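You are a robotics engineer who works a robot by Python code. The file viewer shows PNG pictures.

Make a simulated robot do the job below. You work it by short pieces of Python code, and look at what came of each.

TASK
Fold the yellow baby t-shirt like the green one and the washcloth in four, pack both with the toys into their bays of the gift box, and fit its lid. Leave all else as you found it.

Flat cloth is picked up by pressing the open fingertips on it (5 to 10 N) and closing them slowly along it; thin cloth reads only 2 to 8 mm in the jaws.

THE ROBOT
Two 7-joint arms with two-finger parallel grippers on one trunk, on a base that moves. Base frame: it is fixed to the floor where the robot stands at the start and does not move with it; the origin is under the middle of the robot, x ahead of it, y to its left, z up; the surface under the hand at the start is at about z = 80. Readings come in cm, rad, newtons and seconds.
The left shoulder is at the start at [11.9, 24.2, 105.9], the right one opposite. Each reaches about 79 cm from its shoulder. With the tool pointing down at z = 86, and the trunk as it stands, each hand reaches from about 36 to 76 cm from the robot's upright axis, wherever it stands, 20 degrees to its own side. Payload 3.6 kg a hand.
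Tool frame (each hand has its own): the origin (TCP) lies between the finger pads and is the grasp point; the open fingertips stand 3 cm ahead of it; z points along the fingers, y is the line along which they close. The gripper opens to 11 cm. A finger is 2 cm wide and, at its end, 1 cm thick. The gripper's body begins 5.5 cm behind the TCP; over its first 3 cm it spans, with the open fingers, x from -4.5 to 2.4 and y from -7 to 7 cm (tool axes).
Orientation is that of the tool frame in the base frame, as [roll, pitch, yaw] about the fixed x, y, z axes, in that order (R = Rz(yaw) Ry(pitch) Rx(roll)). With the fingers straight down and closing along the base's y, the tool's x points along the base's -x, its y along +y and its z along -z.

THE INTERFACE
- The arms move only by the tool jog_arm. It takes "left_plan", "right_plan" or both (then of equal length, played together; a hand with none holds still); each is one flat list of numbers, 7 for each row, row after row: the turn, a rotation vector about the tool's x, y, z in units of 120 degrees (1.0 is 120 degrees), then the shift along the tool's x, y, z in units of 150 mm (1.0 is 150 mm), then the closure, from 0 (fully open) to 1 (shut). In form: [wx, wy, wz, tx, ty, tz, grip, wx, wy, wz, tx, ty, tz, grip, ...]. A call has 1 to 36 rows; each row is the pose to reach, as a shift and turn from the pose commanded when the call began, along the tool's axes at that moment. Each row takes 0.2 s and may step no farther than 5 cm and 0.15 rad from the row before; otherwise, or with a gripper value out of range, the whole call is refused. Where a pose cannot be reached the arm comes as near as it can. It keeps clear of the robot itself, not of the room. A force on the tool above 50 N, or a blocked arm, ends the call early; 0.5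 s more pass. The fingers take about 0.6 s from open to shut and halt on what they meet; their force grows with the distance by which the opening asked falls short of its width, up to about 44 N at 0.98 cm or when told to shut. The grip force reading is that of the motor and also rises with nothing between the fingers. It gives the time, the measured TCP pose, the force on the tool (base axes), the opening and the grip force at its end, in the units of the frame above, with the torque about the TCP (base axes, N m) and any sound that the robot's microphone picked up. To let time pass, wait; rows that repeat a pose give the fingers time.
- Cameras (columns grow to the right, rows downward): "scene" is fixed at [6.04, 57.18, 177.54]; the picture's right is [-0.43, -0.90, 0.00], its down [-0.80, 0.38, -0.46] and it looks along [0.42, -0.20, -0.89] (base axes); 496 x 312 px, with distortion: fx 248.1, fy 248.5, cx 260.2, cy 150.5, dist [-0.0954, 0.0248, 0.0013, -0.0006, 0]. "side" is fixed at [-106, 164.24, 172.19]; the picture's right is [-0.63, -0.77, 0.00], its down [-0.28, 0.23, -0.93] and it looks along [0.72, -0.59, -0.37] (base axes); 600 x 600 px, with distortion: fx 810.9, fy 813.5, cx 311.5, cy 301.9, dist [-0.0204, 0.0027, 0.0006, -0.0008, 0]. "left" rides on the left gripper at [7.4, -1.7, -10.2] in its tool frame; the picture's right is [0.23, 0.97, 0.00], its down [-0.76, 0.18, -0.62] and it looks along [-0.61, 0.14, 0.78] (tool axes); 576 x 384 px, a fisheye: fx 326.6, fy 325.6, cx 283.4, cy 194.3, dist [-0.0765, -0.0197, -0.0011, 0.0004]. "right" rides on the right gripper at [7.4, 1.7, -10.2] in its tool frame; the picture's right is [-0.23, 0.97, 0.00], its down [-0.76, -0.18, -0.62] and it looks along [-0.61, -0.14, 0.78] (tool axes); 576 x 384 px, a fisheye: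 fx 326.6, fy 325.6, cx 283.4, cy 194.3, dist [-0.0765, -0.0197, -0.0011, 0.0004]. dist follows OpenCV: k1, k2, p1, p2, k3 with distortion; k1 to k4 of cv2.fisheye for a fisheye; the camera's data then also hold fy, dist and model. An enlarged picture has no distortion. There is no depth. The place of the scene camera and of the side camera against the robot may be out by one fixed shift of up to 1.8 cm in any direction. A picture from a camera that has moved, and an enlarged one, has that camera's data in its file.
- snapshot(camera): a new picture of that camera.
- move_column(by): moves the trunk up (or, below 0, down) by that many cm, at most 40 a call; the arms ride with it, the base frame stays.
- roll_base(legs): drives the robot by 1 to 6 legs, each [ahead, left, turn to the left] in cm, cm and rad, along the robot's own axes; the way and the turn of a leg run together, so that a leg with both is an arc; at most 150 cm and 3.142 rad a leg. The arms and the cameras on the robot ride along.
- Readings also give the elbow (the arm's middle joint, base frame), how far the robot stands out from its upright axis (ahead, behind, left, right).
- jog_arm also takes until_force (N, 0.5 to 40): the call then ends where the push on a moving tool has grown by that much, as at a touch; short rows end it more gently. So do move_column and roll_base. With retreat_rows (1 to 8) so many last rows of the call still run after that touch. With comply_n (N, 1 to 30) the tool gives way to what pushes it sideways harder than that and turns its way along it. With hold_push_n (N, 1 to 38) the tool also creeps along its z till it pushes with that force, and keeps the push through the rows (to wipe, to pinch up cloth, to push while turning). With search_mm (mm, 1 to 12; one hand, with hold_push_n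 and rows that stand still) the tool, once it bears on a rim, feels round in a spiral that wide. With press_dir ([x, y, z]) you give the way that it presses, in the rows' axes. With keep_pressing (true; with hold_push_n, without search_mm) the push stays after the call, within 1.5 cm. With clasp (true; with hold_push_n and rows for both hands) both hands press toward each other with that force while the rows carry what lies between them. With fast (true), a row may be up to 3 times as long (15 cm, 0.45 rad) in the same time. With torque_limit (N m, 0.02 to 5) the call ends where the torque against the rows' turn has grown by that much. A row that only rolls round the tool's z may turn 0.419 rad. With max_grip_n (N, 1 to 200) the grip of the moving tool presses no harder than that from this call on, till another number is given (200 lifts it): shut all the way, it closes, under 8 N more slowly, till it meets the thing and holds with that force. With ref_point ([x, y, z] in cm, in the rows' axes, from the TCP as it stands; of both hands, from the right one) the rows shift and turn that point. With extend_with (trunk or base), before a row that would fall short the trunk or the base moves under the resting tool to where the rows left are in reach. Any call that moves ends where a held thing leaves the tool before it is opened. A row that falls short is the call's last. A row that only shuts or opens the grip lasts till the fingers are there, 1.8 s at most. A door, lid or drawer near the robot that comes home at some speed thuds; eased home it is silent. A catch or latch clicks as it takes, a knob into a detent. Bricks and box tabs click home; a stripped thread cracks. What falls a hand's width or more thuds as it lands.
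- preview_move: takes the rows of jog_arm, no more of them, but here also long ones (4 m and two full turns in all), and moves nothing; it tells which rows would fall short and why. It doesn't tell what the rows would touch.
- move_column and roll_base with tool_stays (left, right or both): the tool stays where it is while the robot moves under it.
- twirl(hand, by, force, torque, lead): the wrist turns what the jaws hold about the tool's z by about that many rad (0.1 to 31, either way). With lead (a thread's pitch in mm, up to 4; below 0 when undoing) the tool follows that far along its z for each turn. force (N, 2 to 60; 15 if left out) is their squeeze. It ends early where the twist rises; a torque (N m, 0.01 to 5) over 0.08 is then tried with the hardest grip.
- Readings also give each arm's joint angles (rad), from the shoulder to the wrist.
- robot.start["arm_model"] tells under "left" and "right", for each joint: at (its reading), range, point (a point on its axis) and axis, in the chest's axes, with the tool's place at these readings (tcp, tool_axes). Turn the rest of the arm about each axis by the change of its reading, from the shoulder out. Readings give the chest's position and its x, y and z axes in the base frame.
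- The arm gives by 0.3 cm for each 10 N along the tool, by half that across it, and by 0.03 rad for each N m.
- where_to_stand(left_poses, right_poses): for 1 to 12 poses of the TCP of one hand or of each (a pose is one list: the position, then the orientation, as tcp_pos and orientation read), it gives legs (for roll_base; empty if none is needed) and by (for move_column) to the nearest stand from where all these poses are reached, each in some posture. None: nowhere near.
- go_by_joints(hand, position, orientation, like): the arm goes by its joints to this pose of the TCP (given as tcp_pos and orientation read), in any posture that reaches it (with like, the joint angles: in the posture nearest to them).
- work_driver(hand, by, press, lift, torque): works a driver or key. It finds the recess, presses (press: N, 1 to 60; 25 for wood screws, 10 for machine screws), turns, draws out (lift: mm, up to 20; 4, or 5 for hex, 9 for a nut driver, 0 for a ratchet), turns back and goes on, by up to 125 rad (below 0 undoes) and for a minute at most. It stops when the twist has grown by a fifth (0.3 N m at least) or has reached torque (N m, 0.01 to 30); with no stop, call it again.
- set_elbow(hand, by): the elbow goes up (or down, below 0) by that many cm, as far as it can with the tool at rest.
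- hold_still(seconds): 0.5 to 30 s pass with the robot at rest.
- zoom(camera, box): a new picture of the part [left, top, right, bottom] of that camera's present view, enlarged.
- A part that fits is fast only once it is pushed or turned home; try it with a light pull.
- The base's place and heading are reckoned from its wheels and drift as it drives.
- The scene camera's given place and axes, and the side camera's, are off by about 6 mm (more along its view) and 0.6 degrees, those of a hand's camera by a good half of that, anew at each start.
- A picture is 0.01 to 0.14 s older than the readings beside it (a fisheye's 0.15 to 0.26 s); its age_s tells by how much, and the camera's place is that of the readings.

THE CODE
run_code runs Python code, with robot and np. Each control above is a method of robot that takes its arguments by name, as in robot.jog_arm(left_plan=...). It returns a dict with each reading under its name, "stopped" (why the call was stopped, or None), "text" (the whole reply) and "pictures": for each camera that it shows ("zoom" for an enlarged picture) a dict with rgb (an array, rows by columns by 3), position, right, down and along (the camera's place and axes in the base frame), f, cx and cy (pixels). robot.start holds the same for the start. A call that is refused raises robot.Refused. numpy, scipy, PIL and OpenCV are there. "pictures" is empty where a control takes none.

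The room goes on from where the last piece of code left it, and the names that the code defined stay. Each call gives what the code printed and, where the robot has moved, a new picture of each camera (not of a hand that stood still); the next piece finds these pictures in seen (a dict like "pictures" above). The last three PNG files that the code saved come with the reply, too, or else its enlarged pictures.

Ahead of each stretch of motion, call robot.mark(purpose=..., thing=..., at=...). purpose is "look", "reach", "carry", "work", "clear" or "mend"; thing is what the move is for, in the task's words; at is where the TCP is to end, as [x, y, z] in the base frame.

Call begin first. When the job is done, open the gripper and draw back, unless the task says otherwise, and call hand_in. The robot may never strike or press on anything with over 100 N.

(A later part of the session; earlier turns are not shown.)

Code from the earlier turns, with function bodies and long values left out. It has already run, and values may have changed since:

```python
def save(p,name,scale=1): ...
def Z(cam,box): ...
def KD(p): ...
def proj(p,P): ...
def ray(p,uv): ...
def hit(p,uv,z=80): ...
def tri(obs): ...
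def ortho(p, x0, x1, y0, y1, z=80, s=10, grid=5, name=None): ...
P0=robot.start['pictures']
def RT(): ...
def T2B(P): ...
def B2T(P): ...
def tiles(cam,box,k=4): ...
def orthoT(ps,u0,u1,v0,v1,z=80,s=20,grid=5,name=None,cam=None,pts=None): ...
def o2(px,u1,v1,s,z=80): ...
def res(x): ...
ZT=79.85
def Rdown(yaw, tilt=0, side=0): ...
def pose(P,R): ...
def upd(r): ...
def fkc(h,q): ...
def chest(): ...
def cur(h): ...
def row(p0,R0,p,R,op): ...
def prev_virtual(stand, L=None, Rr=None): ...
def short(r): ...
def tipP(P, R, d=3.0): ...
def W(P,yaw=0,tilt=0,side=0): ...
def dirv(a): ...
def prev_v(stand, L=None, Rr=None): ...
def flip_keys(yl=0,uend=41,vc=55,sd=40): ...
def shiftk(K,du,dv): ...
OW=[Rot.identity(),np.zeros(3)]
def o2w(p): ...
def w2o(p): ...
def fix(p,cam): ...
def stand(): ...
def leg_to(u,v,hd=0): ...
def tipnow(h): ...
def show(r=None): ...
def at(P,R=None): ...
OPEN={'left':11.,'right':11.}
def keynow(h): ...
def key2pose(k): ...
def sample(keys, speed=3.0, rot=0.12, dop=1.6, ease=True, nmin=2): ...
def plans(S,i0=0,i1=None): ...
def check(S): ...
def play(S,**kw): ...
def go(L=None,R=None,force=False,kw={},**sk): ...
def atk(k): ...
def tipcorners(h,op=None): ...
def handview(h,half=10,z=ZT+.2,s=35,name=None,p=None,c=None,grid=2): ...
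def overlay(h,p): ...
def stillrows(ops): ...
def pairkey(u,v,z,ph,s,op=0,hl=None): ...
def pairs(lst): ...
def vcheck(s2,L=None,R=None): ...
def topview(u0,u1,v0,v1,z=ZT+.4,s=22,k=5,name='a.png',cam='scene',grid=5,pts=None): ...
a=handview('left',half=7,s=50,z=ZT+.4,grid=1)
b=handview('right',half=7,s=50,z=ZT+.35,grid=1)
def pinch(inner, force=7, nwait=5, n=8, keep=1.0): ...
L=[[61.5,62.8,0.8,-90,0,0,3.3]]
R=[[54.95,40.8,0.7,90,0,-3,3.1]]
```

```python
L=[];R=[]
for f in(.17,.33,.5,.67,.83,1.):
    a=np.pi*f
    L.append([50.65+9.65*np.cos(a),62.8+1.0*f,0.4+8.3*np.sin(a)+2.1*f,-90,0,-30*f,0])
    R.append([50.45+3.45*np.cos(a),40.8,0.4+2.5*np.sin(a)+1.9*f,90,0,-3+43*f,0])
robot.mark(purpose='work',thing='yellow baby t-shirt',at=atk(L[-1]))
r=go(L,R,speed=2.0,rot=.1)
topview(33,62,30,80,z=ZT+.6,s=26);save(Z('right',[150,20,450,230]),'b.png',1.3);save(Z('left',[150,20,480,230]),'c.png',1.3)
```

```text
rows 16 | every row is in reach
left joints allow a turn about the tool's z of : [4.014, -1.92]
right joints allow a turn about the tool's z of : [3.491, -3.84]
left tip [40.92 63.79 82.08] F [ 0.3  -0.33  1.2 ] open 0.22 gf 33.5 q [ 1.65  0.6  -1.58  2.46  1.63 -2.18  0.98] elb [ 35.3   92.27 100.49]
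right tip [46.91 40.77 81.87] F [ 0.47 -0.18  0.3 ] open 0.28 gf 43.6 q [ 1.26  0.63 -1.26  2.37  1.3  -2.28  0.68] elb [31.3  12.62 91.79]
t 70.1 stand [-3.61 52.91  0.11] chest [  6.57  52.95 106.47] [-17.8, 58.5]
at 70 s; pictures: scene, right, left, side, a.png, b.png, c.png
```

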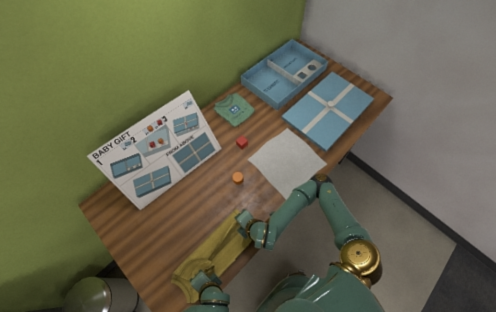

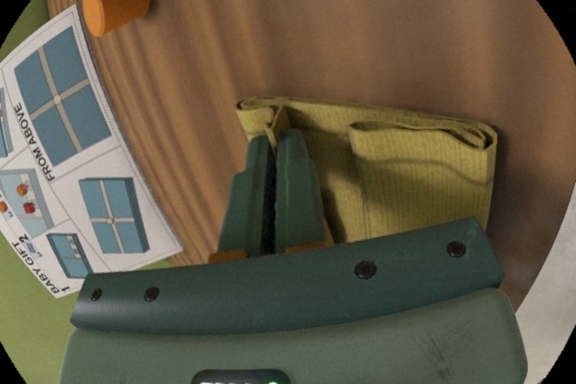

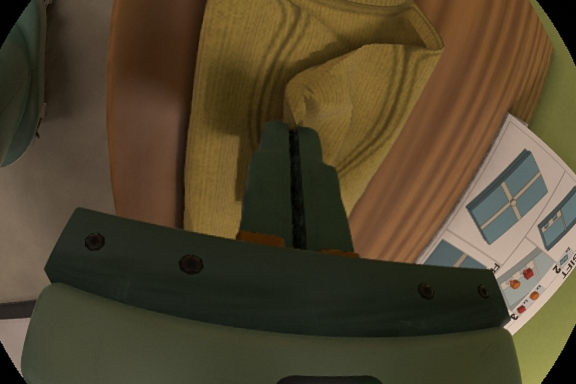

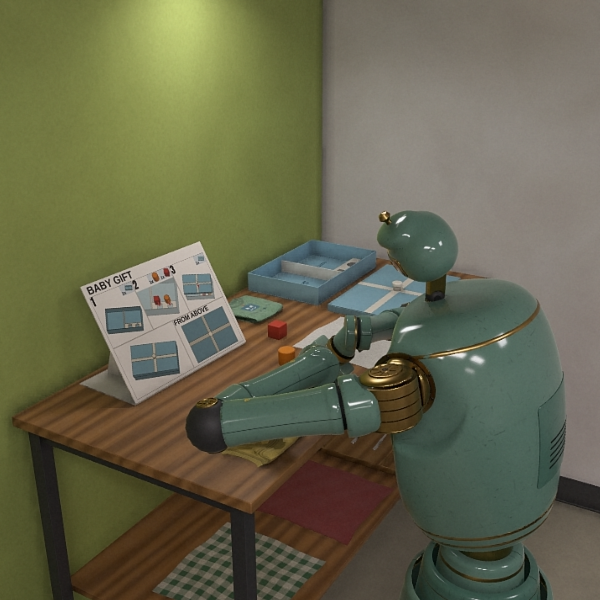

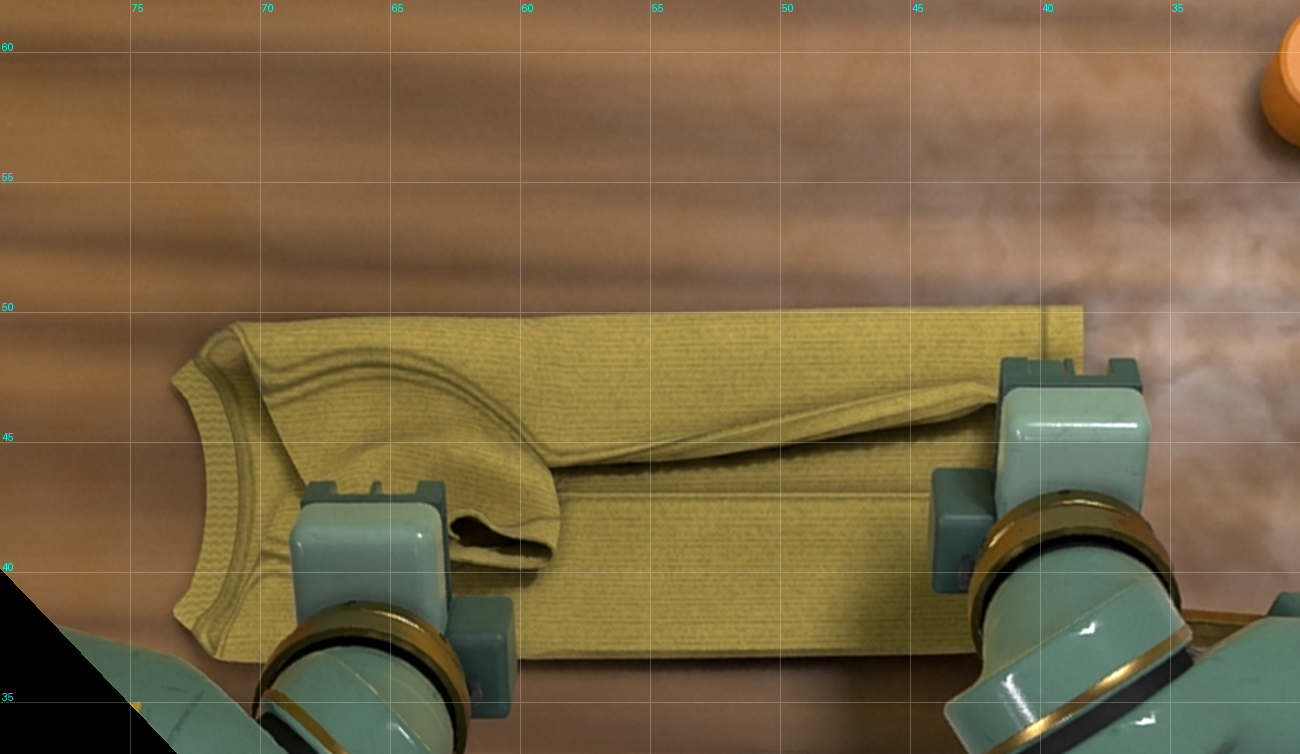

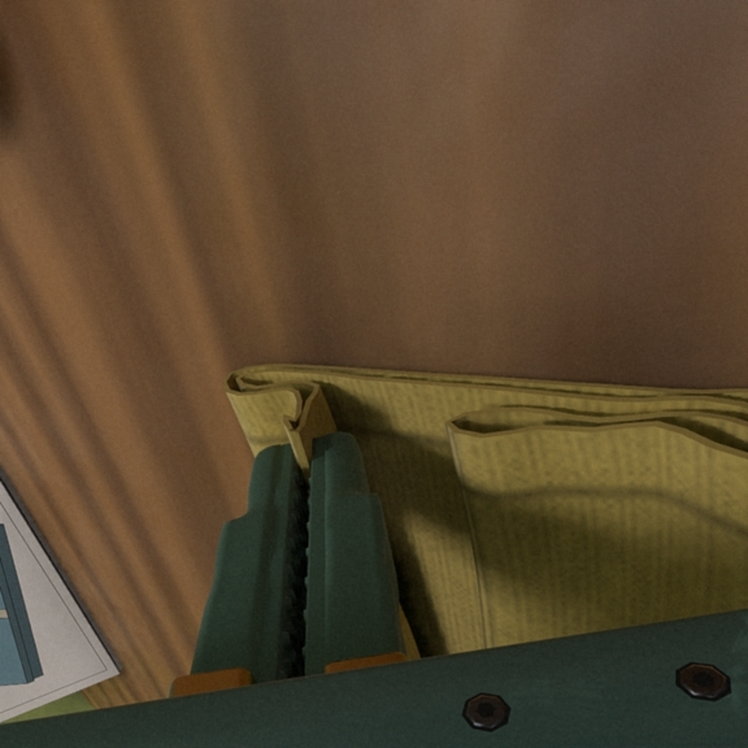

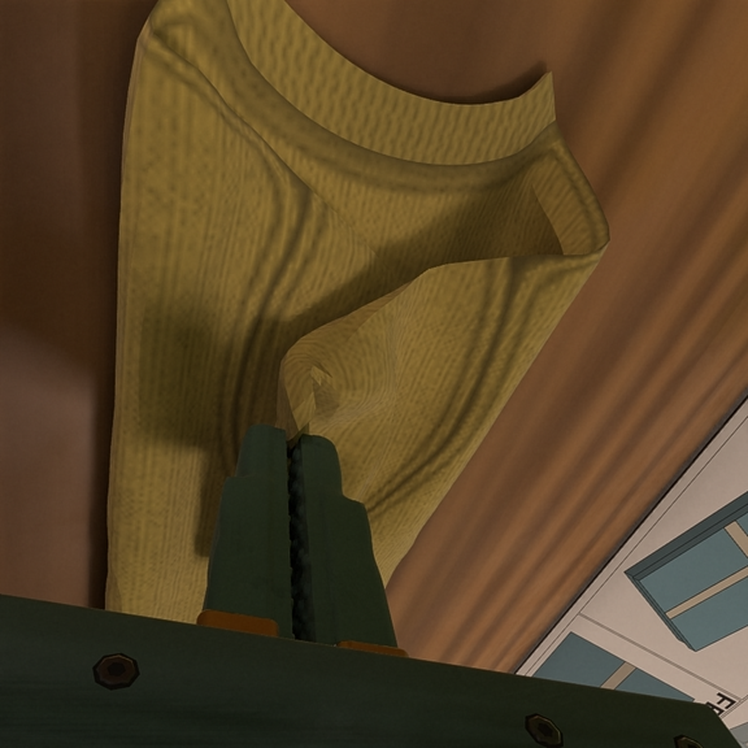

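```python
L=[[40.9,63.8,2.3,-90,0,-29,0],[40.1,63.8,2.8,-90,0,-24,2.6],[38.6,63.8,4,-90,0,-14,3],[39,62,8,-95,0,-3,3.2],[47,57,12,-120,0,0,3.4]]
R=[[46.4,40.8,2.1,90,0,40,0],[45.3,40.8,2.7,90,0,39,2.6],[43.4,40.8,3.8,90,0,32,3],[42,39.5,8,85,0,15,3.2],[41,36,11,60,0,0,3.4]]
robot.mark(purpose='clear',thing='yellow baby t-shirt',at=atk(L[-1]))
r=go(L,R,speed=2.5,dop=1.0)
topview(33,62,30,80,z=ZT+.6,s=26);
```

```text
rows 13 | every row is in reach
left joints allow a turn about the tool's z of : [3.491, -3.84]
right joints allow a turn about the tool's z of : [2.793, -4.538]
left tip [46.99 57.01 91.86] F [0.31 0.53 0.  ] open 3.42 gf 0.0 q [ 1.84  0.3  -1.31  1.69  2.45 -2.31  0.14] elb [ 39.03  83.81 106.41]
right tip [40.99 36.03 90.81] F [-0.05 -0.41  0.1 ] open 3.39 gf 0.1 q [ 1.83  0.77 -1.3   2.14  2.51 -2.25  1.15] elb [ 32.83   9.06 106.09]
t 73.3 stand [-3.61 52.91  0.11] chest [  6.59  52.95 106.43] [-17.8, 58.5]
at 73 s; pictures: scene, right, left, side, a.png
```

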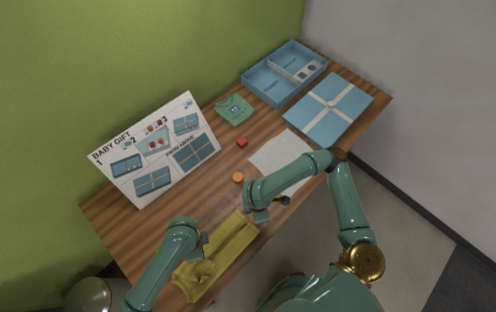

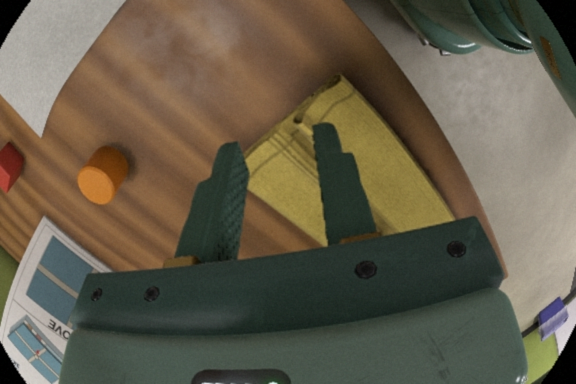

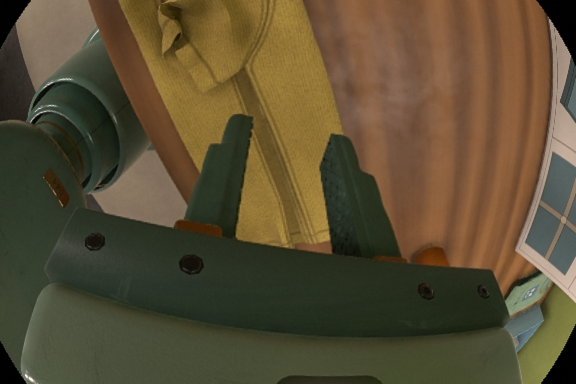

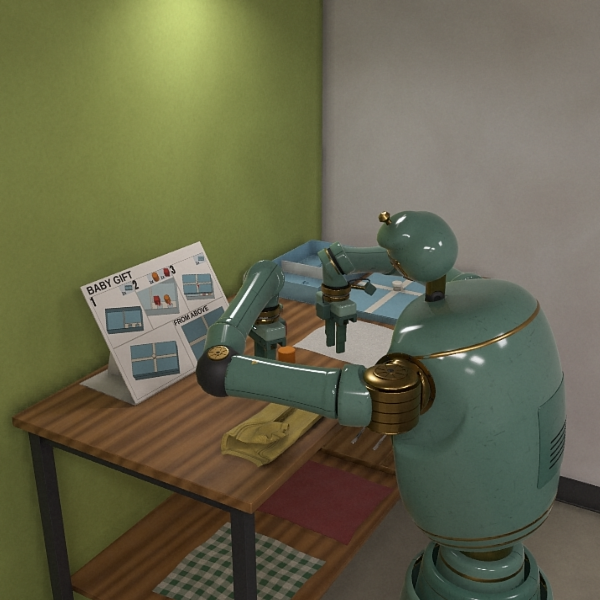

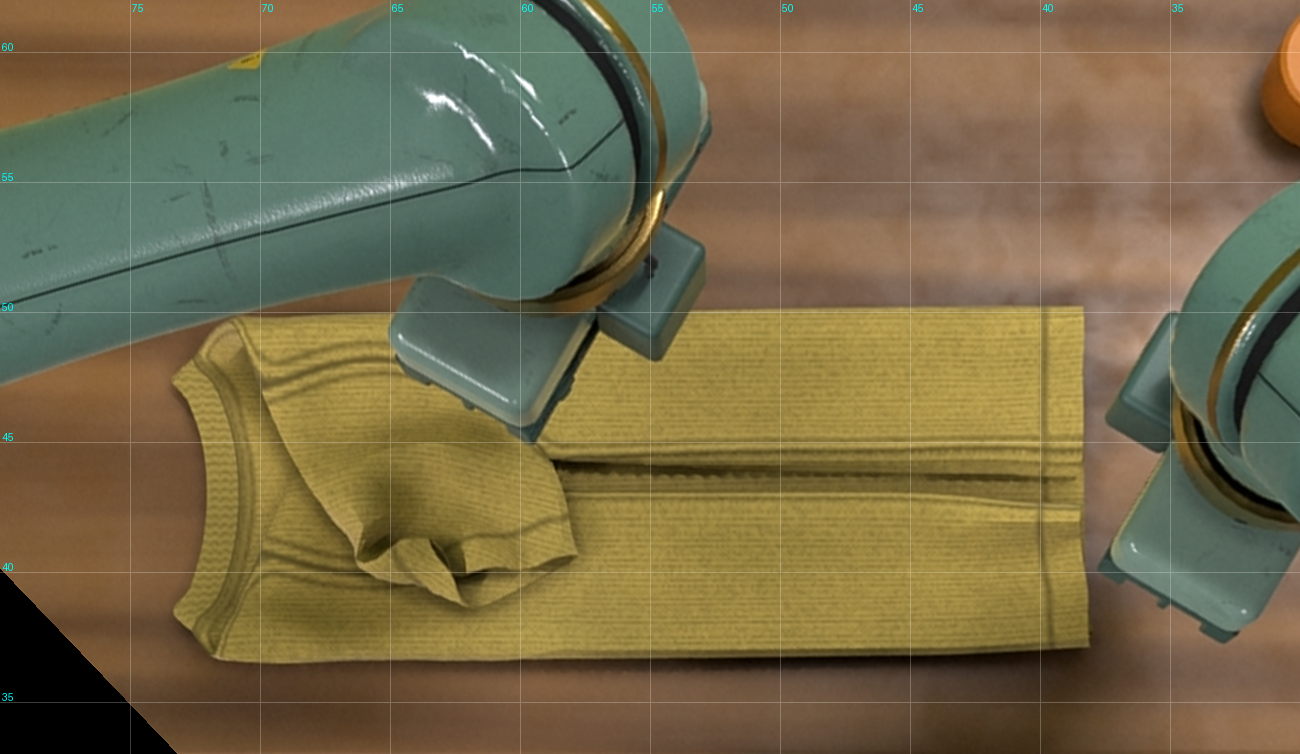

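```python
save(Z('side',[215,395,315,475]),'a.png',1.6);save(Z('left',[130,0,290,110]),'b.png',1.5);save(Z('right',[230,50,390,190]),'c.png',1.3)
```

```text
at 73 s; pictures: a.png, b.png, c.png
```

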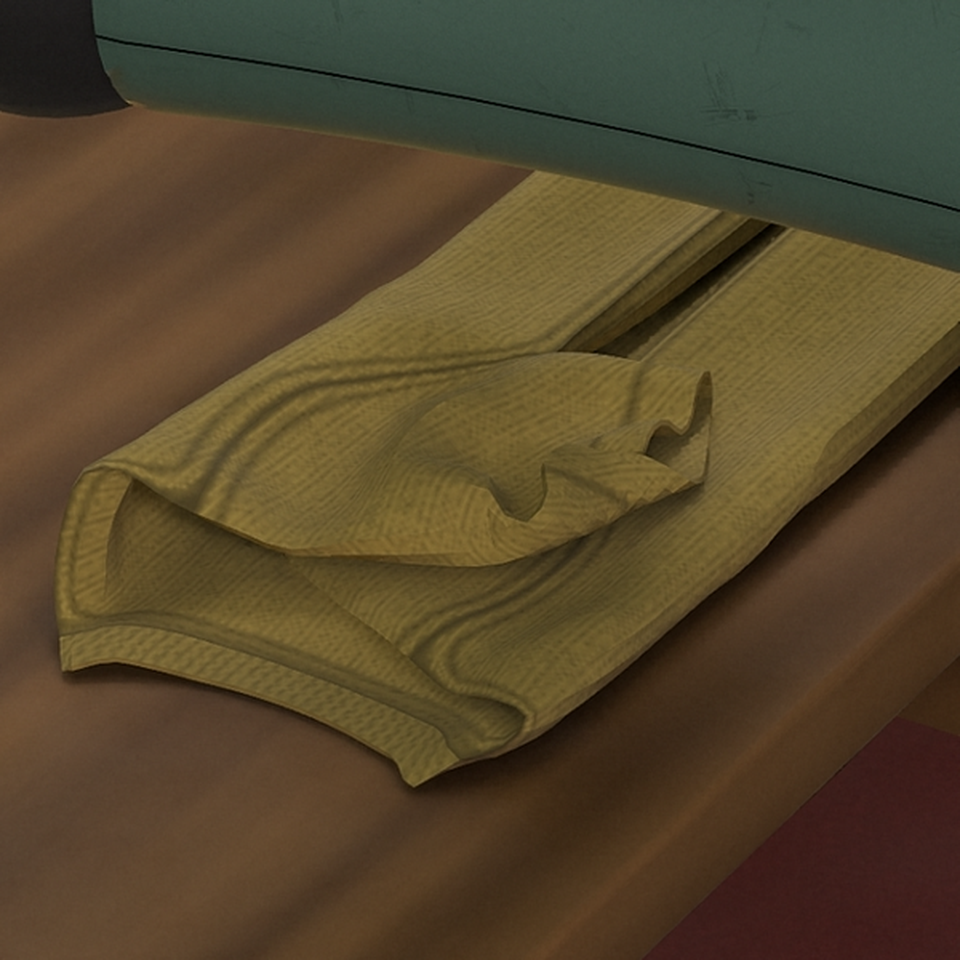

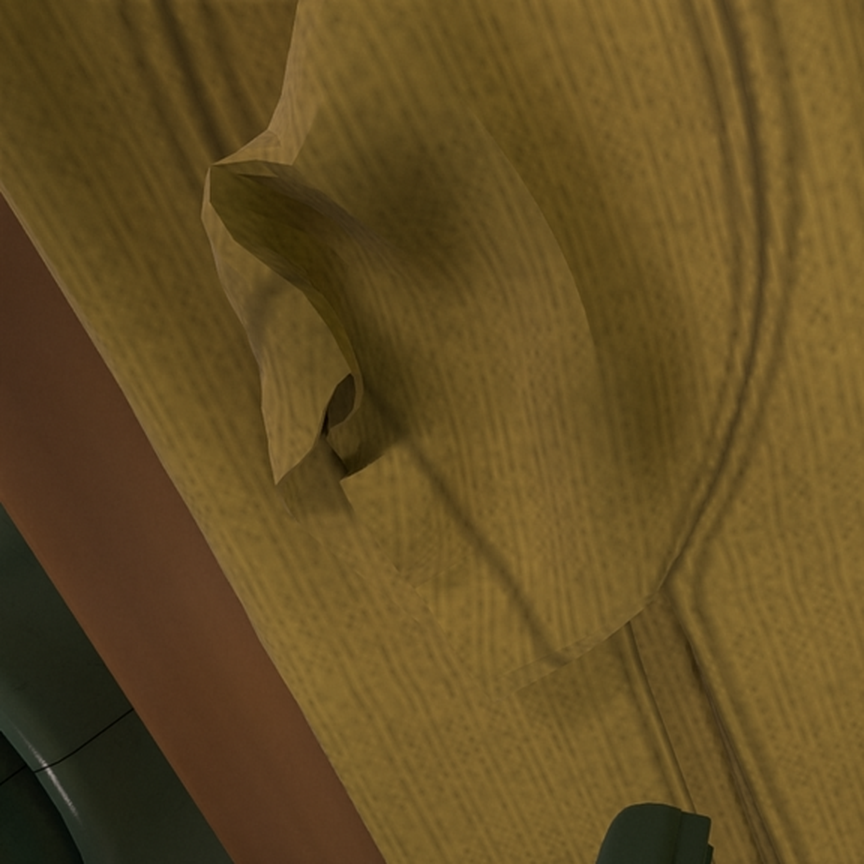

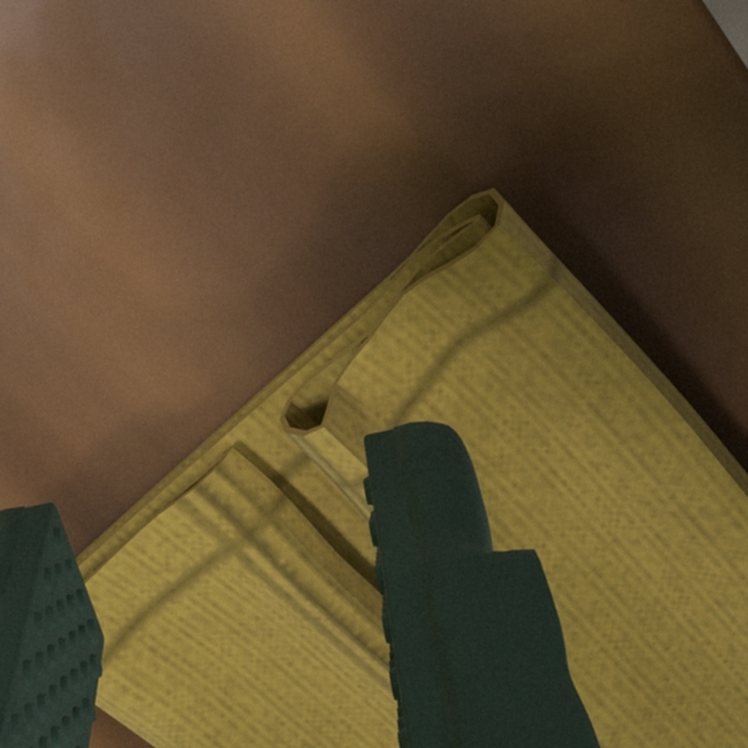

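```python
zl=fix(Z('left',[130,0,290,110]),'left');zs=fix(Z('side',[215,395,315,475]),'side');sc=fix(P0['scene'],'scene')
def spx(px,u1,v1,s,z): return proj(sc,T2B([u1-px[1]/s,v1-px[0]/s,z]))[0]
for a,b in[((277,482),(467,606)),((210,166),(357,560)),((345,378),(432,541)),((520,688),(578,554))]:
    X,e=tri([(zl,np.array(a)/1.5),(sc,spx(b,62,80,26,ZT+.6))]);print(B2T(X)-[0,0,ZT],e,proj(zs,X)*1.6)
```

```text
[38.61 62.07  1.  ] [0.08 0.08] [[683.58 504.93]]
[40.28 66.13  1.77] [0.04 0.04] [[522.85 538.45]]
[40.94 63.21  2.2 ] [0.03 0.03] [[568.26 454.12]]
[40.78 57.68  0.47] [0.12 0.12] [[703.19 413.11]]
at 73 s; pictures: 264_zoom.png, 265_zoom.png
```

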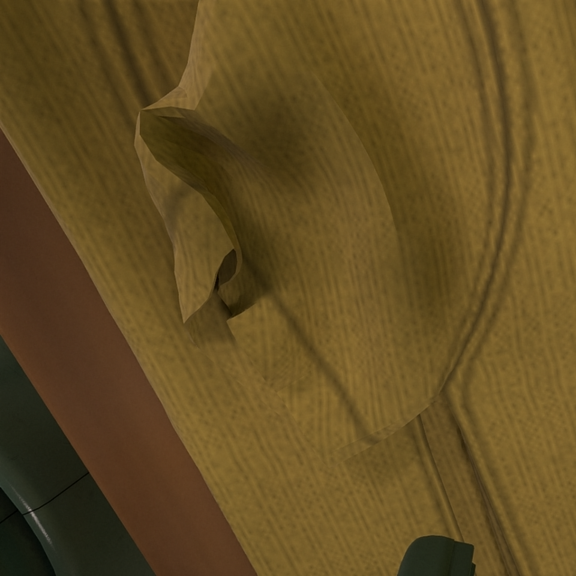

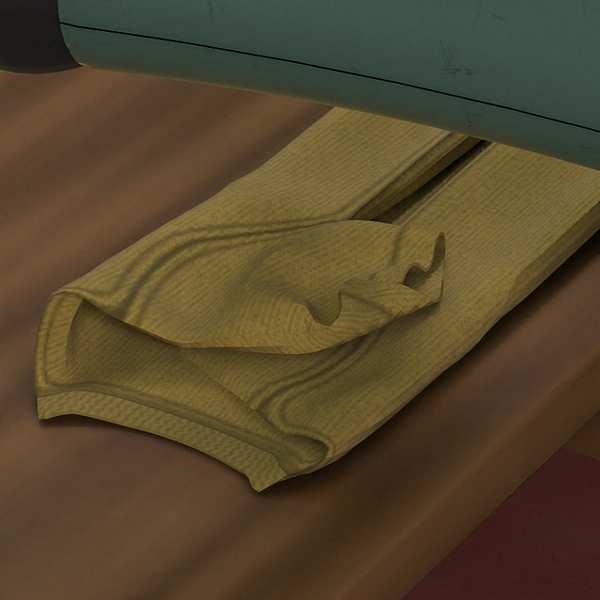

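```python
def hemkeys(v,z,s,op=0,uc=43.5,hw=4.8,tl=8,ph=0):
    a=dirv(ph)
    return [uc+a[0]*hw,v+a[1]*hw,z,-180+ph,tl,-s,op],[uc-a[0]*hw,v-a[1]*hw,z,ph,tl,s,op]
def hk(lst,**kw):
    K=[hemkeys(*k,**kw) for k in lst];return [k[0] for k in K],[k[1] for k in K]
for tl in(5,8):
  for vend,se in((58,30),(61,30),(61,20),(64,20),(67,10)):
    L,R=hk([(40,5,-5,3.3),(40,.3,-5,3.3),(42,6,-3),(44,12,5),((44+vend)/2,12,15),(vend,3.5,se)],tl=tl)
    L=[[51,46,10,-160,tl,0,3.3]]+L;R=[[39,38,9,20,tl,0,3.3]]+R
    print(tl,vend,se,vcheck(stand(),L,R)[:300])
```

```text
5 58 30 every row is in reach
5 61 30 every row is in reach
5 61 20 every row is in reach
5 64 20 every row is in reach
5 67 10 every row is in reach
8 58 30 every row is in reach
8 61 30 every row is in reach
8 61 20 every row is in reach
8 64 20 every row is in reach
8 67 10 every row is in reach
at 73 s; pictures: scene, side
```

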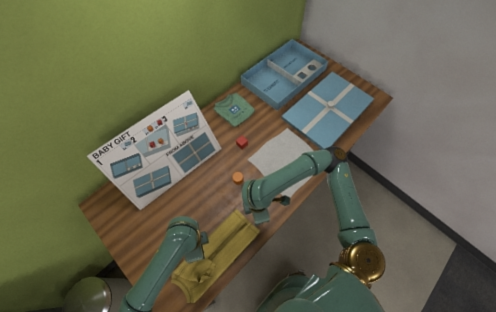

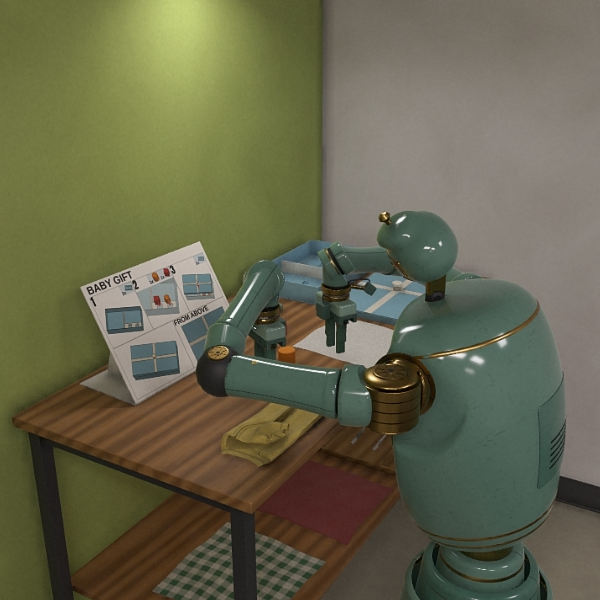

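```python
L,R=hk([(40.2,6,-5,3.4),(40.0,2.4,-5,3.4)],tl=7)
L=[[51,47,10,-160,7,0,3.4]]+L;R=[[38.5,38,9,20,7,0,3.4]]+R
for k in R[1:]: k[1]+=0.6
robot.mark(purpose='reach',thing='yellow baby t-shirt',at=atk(L[-1]))
r=go(L,R,speed=3,rot=.14)
a=handview('left',half=8,s=45,z=ZT+.5,grid=1);b=handview('right',half=8,s=45,z=ZT+.5,grid=1)
save(np.hstack([a,b]),'a.png')
```

```text
rows 11 | every row is in reach
left joints allow a turn about the tool's z of : [1.745, -4.363]
right joints allow a turn about the tool's z of : [0.873, -5.585]
left tip [48.39 40.03 82.19] F [ 0.21 -0.29  0.2 ] open 3.42 gf 0.1 q [ 1.67 -0.39 -1.3   0.78  2.11 -2.29 -1.18] elb [ 35.92  62.64 101.8 ]
right tip [38.7  40.54 82.24] F [ 0.08 -0.35  0.4 ] open 3.39 gf 0.0 q [ 1.7   0.74 -1.48  2.32  1.96 -1.88  2.16] elb [ 33.16   9.9  102.41]
t 76.2 stand [-3.61 52.91  0.11] chest [  6.55  52.92 106.47] [-17.8, 58.5]
at 76 s; pictures: scene, right, left, side, a.png
```

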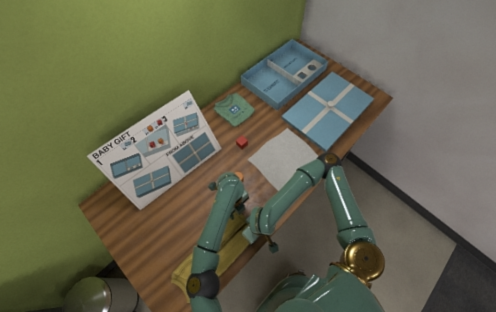

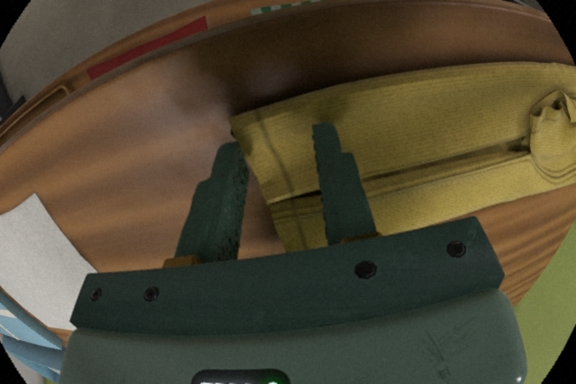

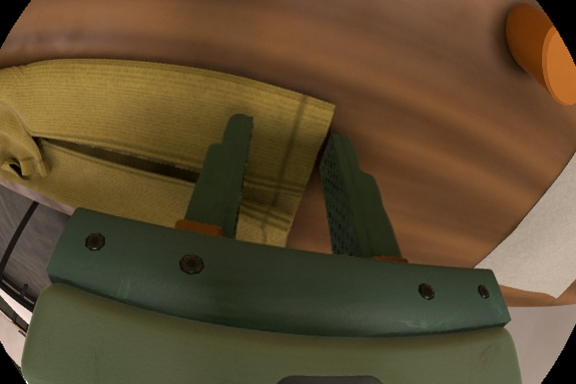

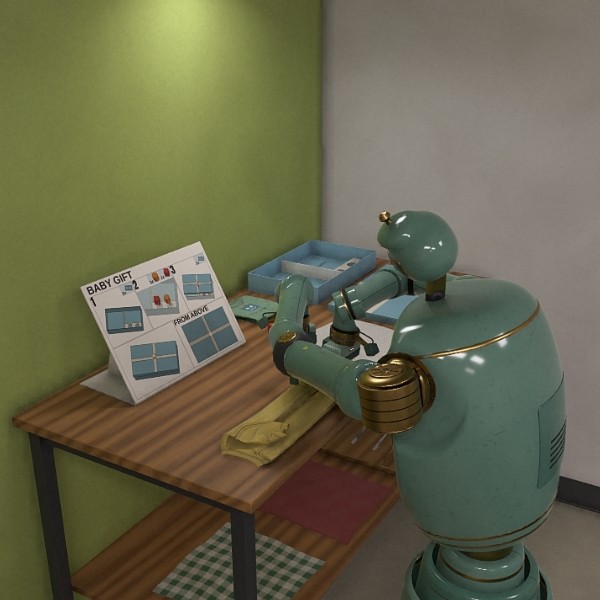

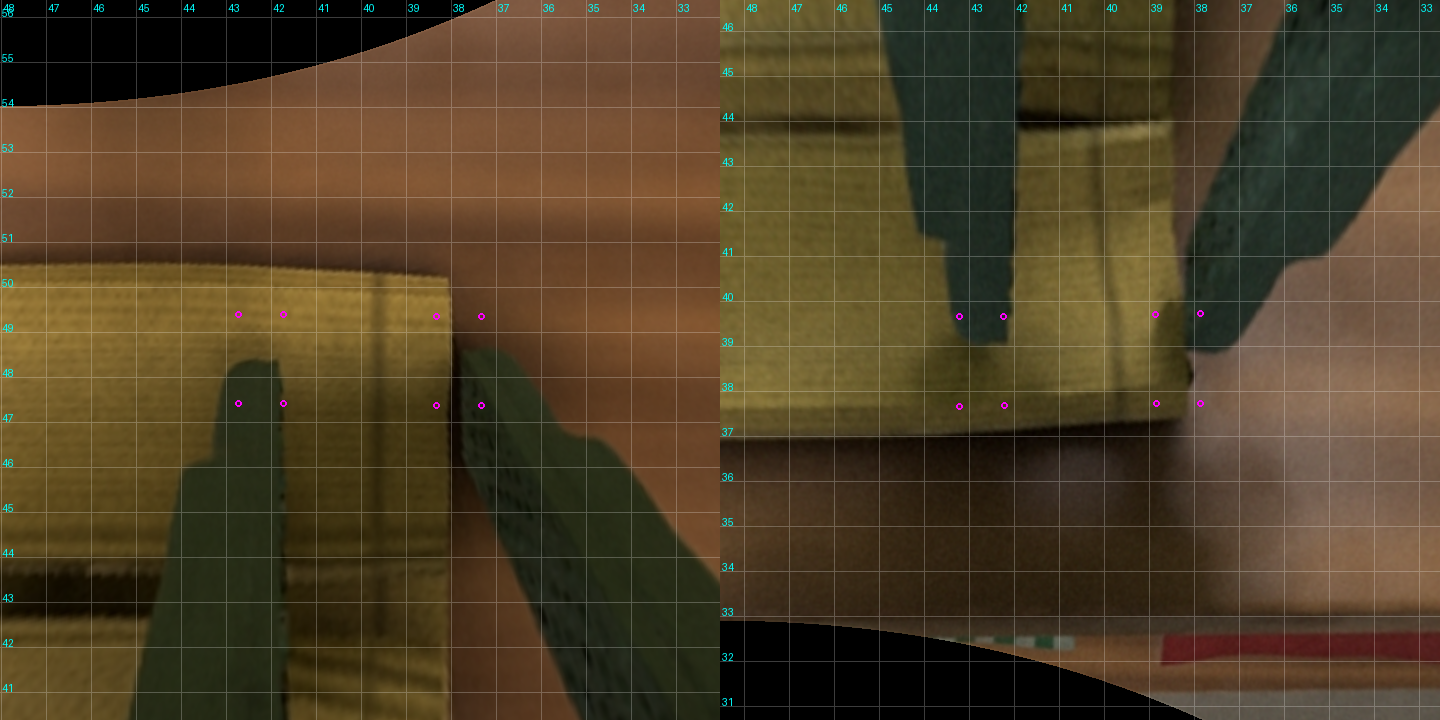

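```python
L=[[48.3,39.5,1.2,-180,7,5,3.4]];R=[[38.9,39.85,1.2,0,7,-5,3.4]]
S=sample({'left':L,'right':R},speed=1.5)
S2=sample({'left':L+[[48.3,39.5,0.4,-180,7,5,3.4]],'right':R+[[38.9,39.85,0.4,0,7,-5,3.4]]},speed=1.5)
if check(S2):
    robot.mark(purpose='reach',thing='yellow baby t-shirt',at=atk(L[-1]))
    play(S)
    r=pinch({'left':(0,1),'right':(0,1)},keep=.8,nwait=6)
    save(Z('right',[170,40,390,200]),'a.png',1.3);save(Z('left',[170,40,390,200]),'b.png',1.3)
```

```text
rows 3 | every row is in reach
left joints allow a turn about the tool's z of : [1.745, -4.363]
right joints allow a turn about the tool's z of : [0.873, -5.585]
left tip [48.3  39.53 81.03] F [0.39 0.17 0.2 ] open 3.42 gf 0.0 q [ 1.65 -0.41 -1.29  0.73  2.06 -2.26 -1.22] elb [ 35.48  62.03 101.22]
right tip [38.93 39.79 81.06] F [-0.01 -0.32  0.5 ] open 3.39 gf 0.1 q [ 1.66  0.77 -1.48  2.32  1.91 -1.87  2.13] elb [ 32.46   9.22 101.49]
t 77.2 stand [-3.61 52.91  0.11] chest [  6.57  52.94 106.47] [-17.8, 58.5]
left joints allow a turn about the tool's z of : [1.92, -4.538]
right joints allow a turn about the tool's z of : [0.873, -5.585]
left tip [48.09 40.69 80.37] F [-0.18 -1.32  6.4 ] open 0.36 gf 38.5 q [ 1.62 -0.35 -1.31  0.84  2.07 -2.26 -1.18] elb [ 36.12  63.73 100.29]
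right tip [39.02 41.07 80.47] F [-0.12 -2.31  7.4 ] open 0.39 gf 34.1 q [ 1.66  0.72 -1.5   2.3   1.88 -1.86  2.16] elb [ 33.37  10.45 101.21]
t 80.6 stand [-3.61 52.91  0.11] chest [  6.48  52.89 106.49] [-17.8, 58.5]
at 81 s; pictures: scene, right, left, side, a.png, b.png
```

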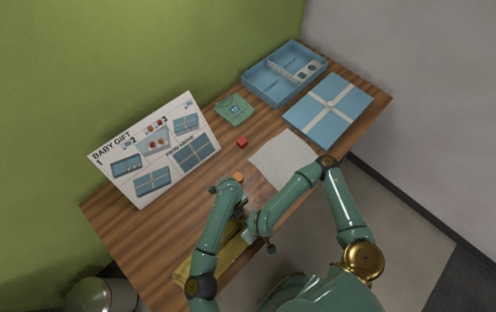

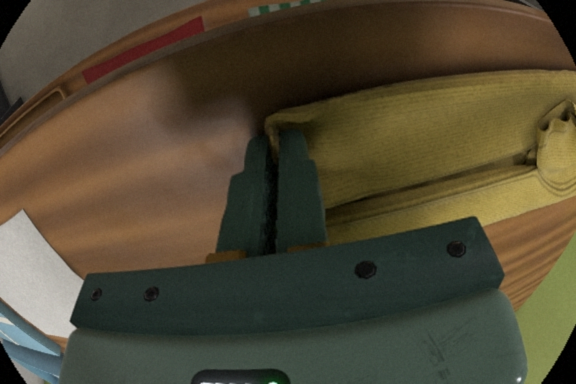

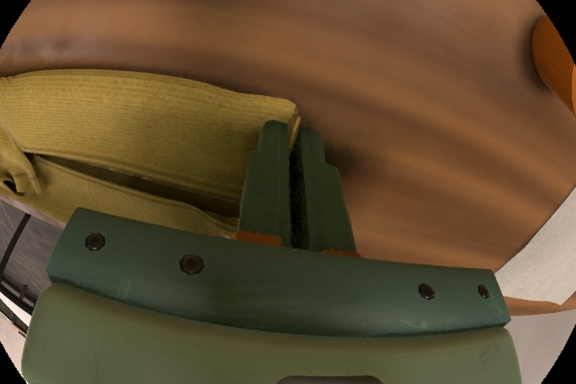

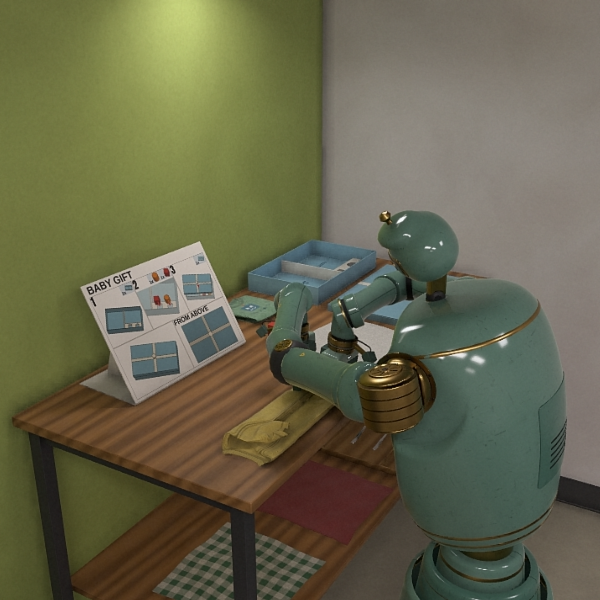

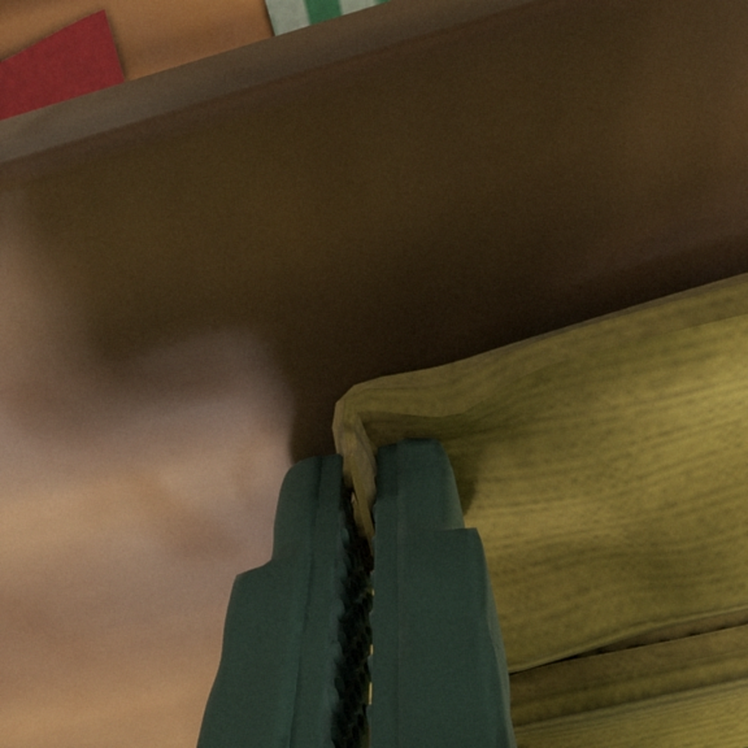

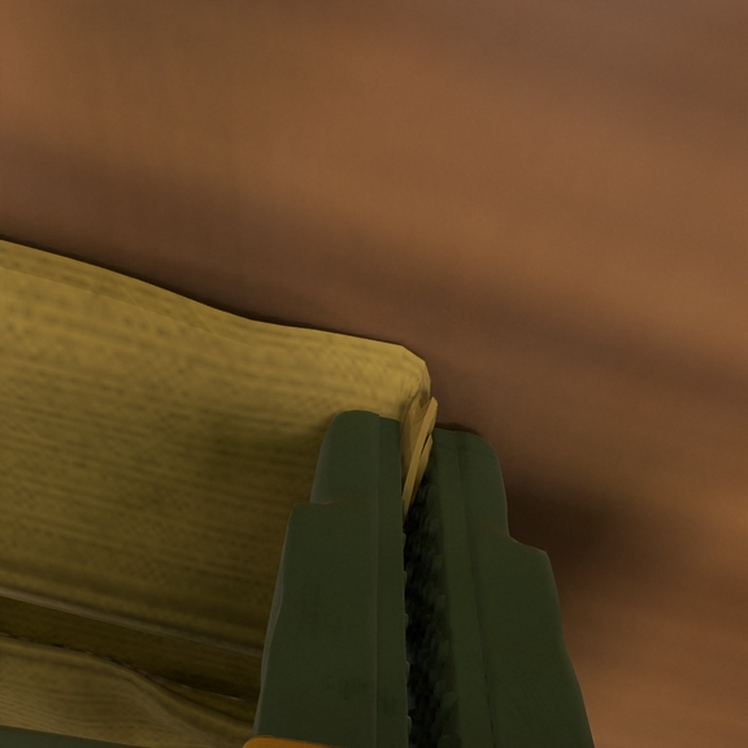

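```python
def hk2(lst,uc=43.55):
    L,R=hk(lst,uc=uc,hw=4.55,tl=7)
    for k in R: k[1]+=0.35
    return L,R
L,R=hk2([(41.3,4,-4),(44,10,0),(50,14.3,8),(58,11,20),(63.3,4,28)]);check(sample({'left':L,'right':R}))
L,R=hk2([(41.3,4,-4),(44,10,0),(50,14.3,8),(55,13,15)])
robot.mark(purpose='work',thing='yellow baby t-shirt',at=atk(L[-1]))
r=go(L,R,speed=2.0,rot=.1)
topview(33,58,40,80,z=ZT+.4,s=30);save(Z('side',[205,370,325,475]),'b.png',1.5)
```

```text
rows 14 | right hand would fall short: row 13, 14 (row 13: joint 2 at its end ; short by 0.8 cm and 0.017 rad; no clear posture reaches the last pose from here; it does with the base 7.1 cm ahead and 7.1 to the left and the trunk moved by -15.0)
rows 14 | every row is in reach
left joints allow a turn about the tool's z of : [2.269, -4.887]
right joints allow a turn about the tool's z of : [1.222, -5.934]
left tip [48.2  55.04 92.53] F [ 0.12 -0.26 -0.1 ] open 0.34 gf 37.3 q [ 1.67  0.31 -1.07  1.6   2.42 -2.27 -1.02] elb [ 38.62  84.19 101.79]
right tip [39.07 55.48 92.59] F [ 0.36 -0.46 -0.2 ] open 0.39 gf 33.5 q [ 2.22 -0.02 -1.66  1.72  2.56 -2.1   2.44] elb [ 37.62  32.36 116.9 ]
t 84.5 stand [-3.61 52.91  0.11] chest [  6.59  52.95 106.5 ] [-17.8, 58.5]
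at 85 s; pictures: scene, right, left, side, a.png, b.png
```

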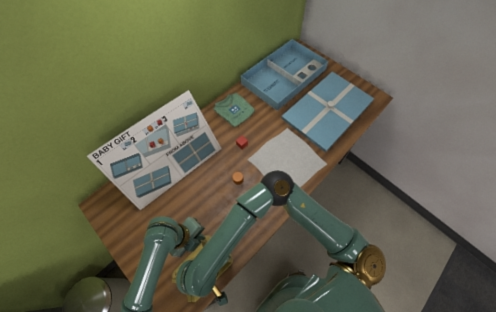

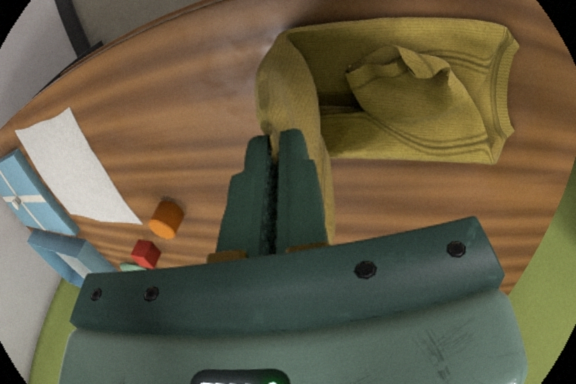

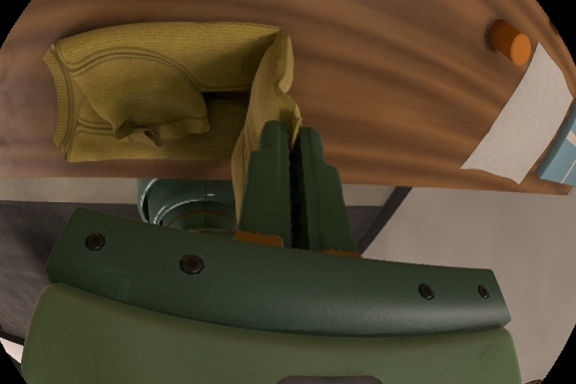

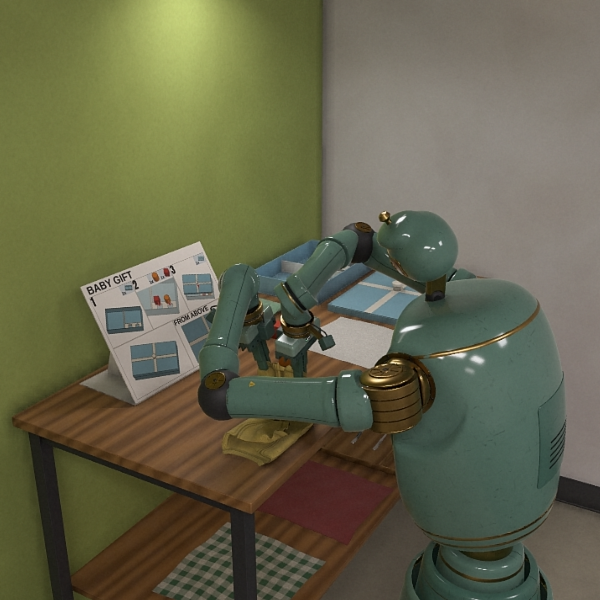

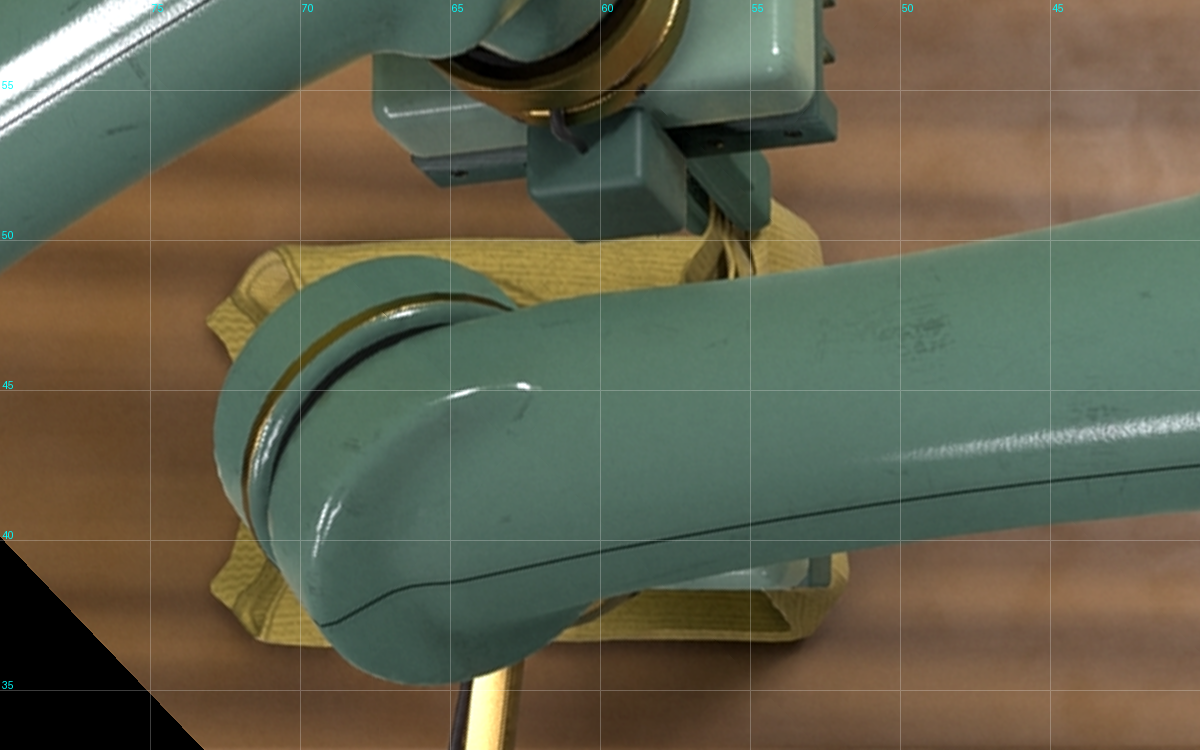

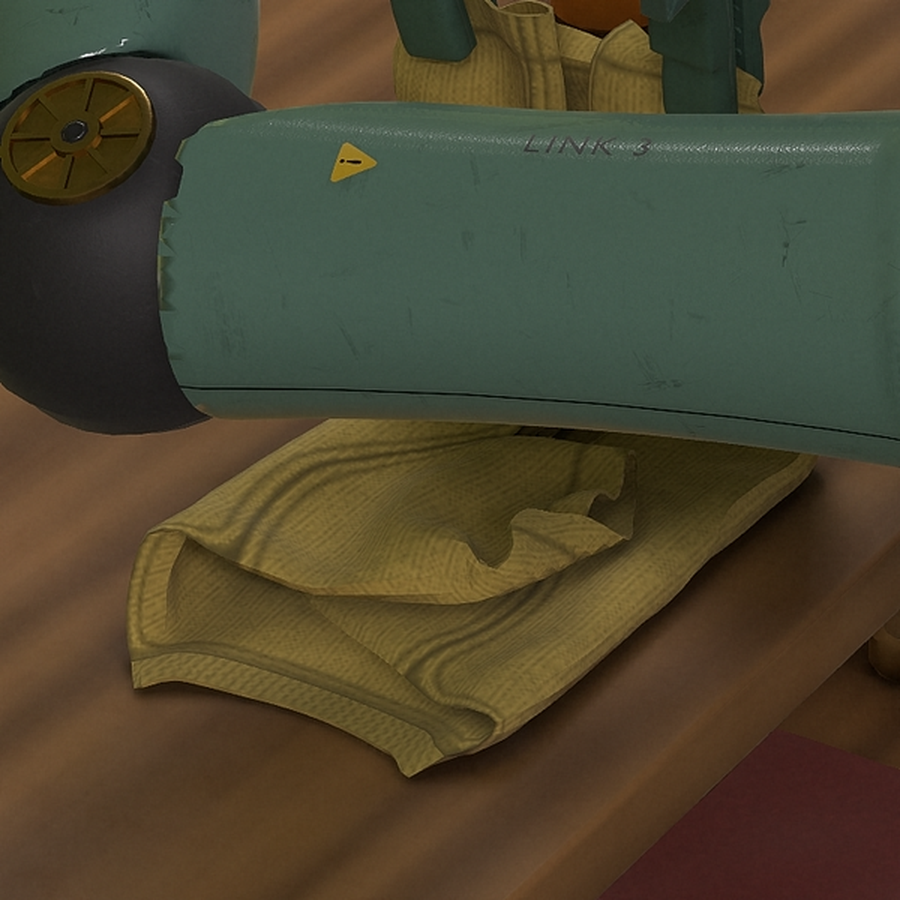

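```python
fin=[(65.3,9,21),(67.8,3.6,28)];rel=[(68.6,3.8,26,2.6),(71,4.2,18,3.0),(72.5,8,5,3.0)]
L,R=hk2([(62,12.7,15)]+fin+rel)
t=vcheck(stand()+[0,7.3,0],L,R);print(t)
if t.startswith('every'):
    L,R=hk2(fin,uc=43.4)
    robot.mark(purpose='work',thing='yellow baby t-shirt',at=atk(L[-1]))
    r=upd(robot.roll_base(legs=[[0,7.3,0]]));show(r)
    r=go(L,R,speed=1.8,rot=.1)
    a=handview('left',half=13,s=28,z=ZT+1.2,c=[44,64]);b=handview('right',half=13,s=28,z=ZT+1.2,c=[43,64])
    save(np.hstack([a,b]),'a.png');save(Z('side',[205,370,325,475]),'b.png',1.5)
```

```text
every row is in reach
left tip [48.16 62.17 92.52] F [ 0.37 -0.14  0.  ] open 0.34 gf 37.2 q [ 1.67  0.31 -1.07  1.6   2.42 -2.27 -1.02] elb [ 38.58  91.36 101.79]
right tip [39.01 62.54 92.56] F [ 0.2  -0.61 -0.1 ] open 0.39 gf 33.9 q [ 2.22 -0.02 -1.66  1.72  2.56 -2.1   2.44] elb [ 37.61  39.66 116.89]
t 85.8 stand [-3.7  60.96  0.39] chest [  6.55  60.05 106.5 ] [-17.8, 58.5]
rows 8 | every row is in reach
left joints allow a turn about the tool's z of : [2.094, -5.411]
right joints allow a turn about the tool's z of : [0.524, -5.934]
left tip [47.92 67.88 83.4 ] F [ 0.07  0.19 -0.2 ] open 0.34 gf 38.0 q [ 1.22  0.51 -0.81  1.77  2.15 -2.09 -1.36] elb [32.41 97.65 91.  ]
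right tip [38.81 68.3  83.46] F [ 0.5  -0.94 -0.5 ] open 0.39 gf 33.0 q [ 2.07 -0.41 -1.88  1.32  2.56 -2.17  2.44] elb [ 35.54  50.92 111.09]
t 88.1 stand [-3.7  60.96  0.39] chest [  6.54  60.17 106.53] [-17.8, 58.5]
at 88 s; pictures: scene, right, left, side, a.png, b.png
```

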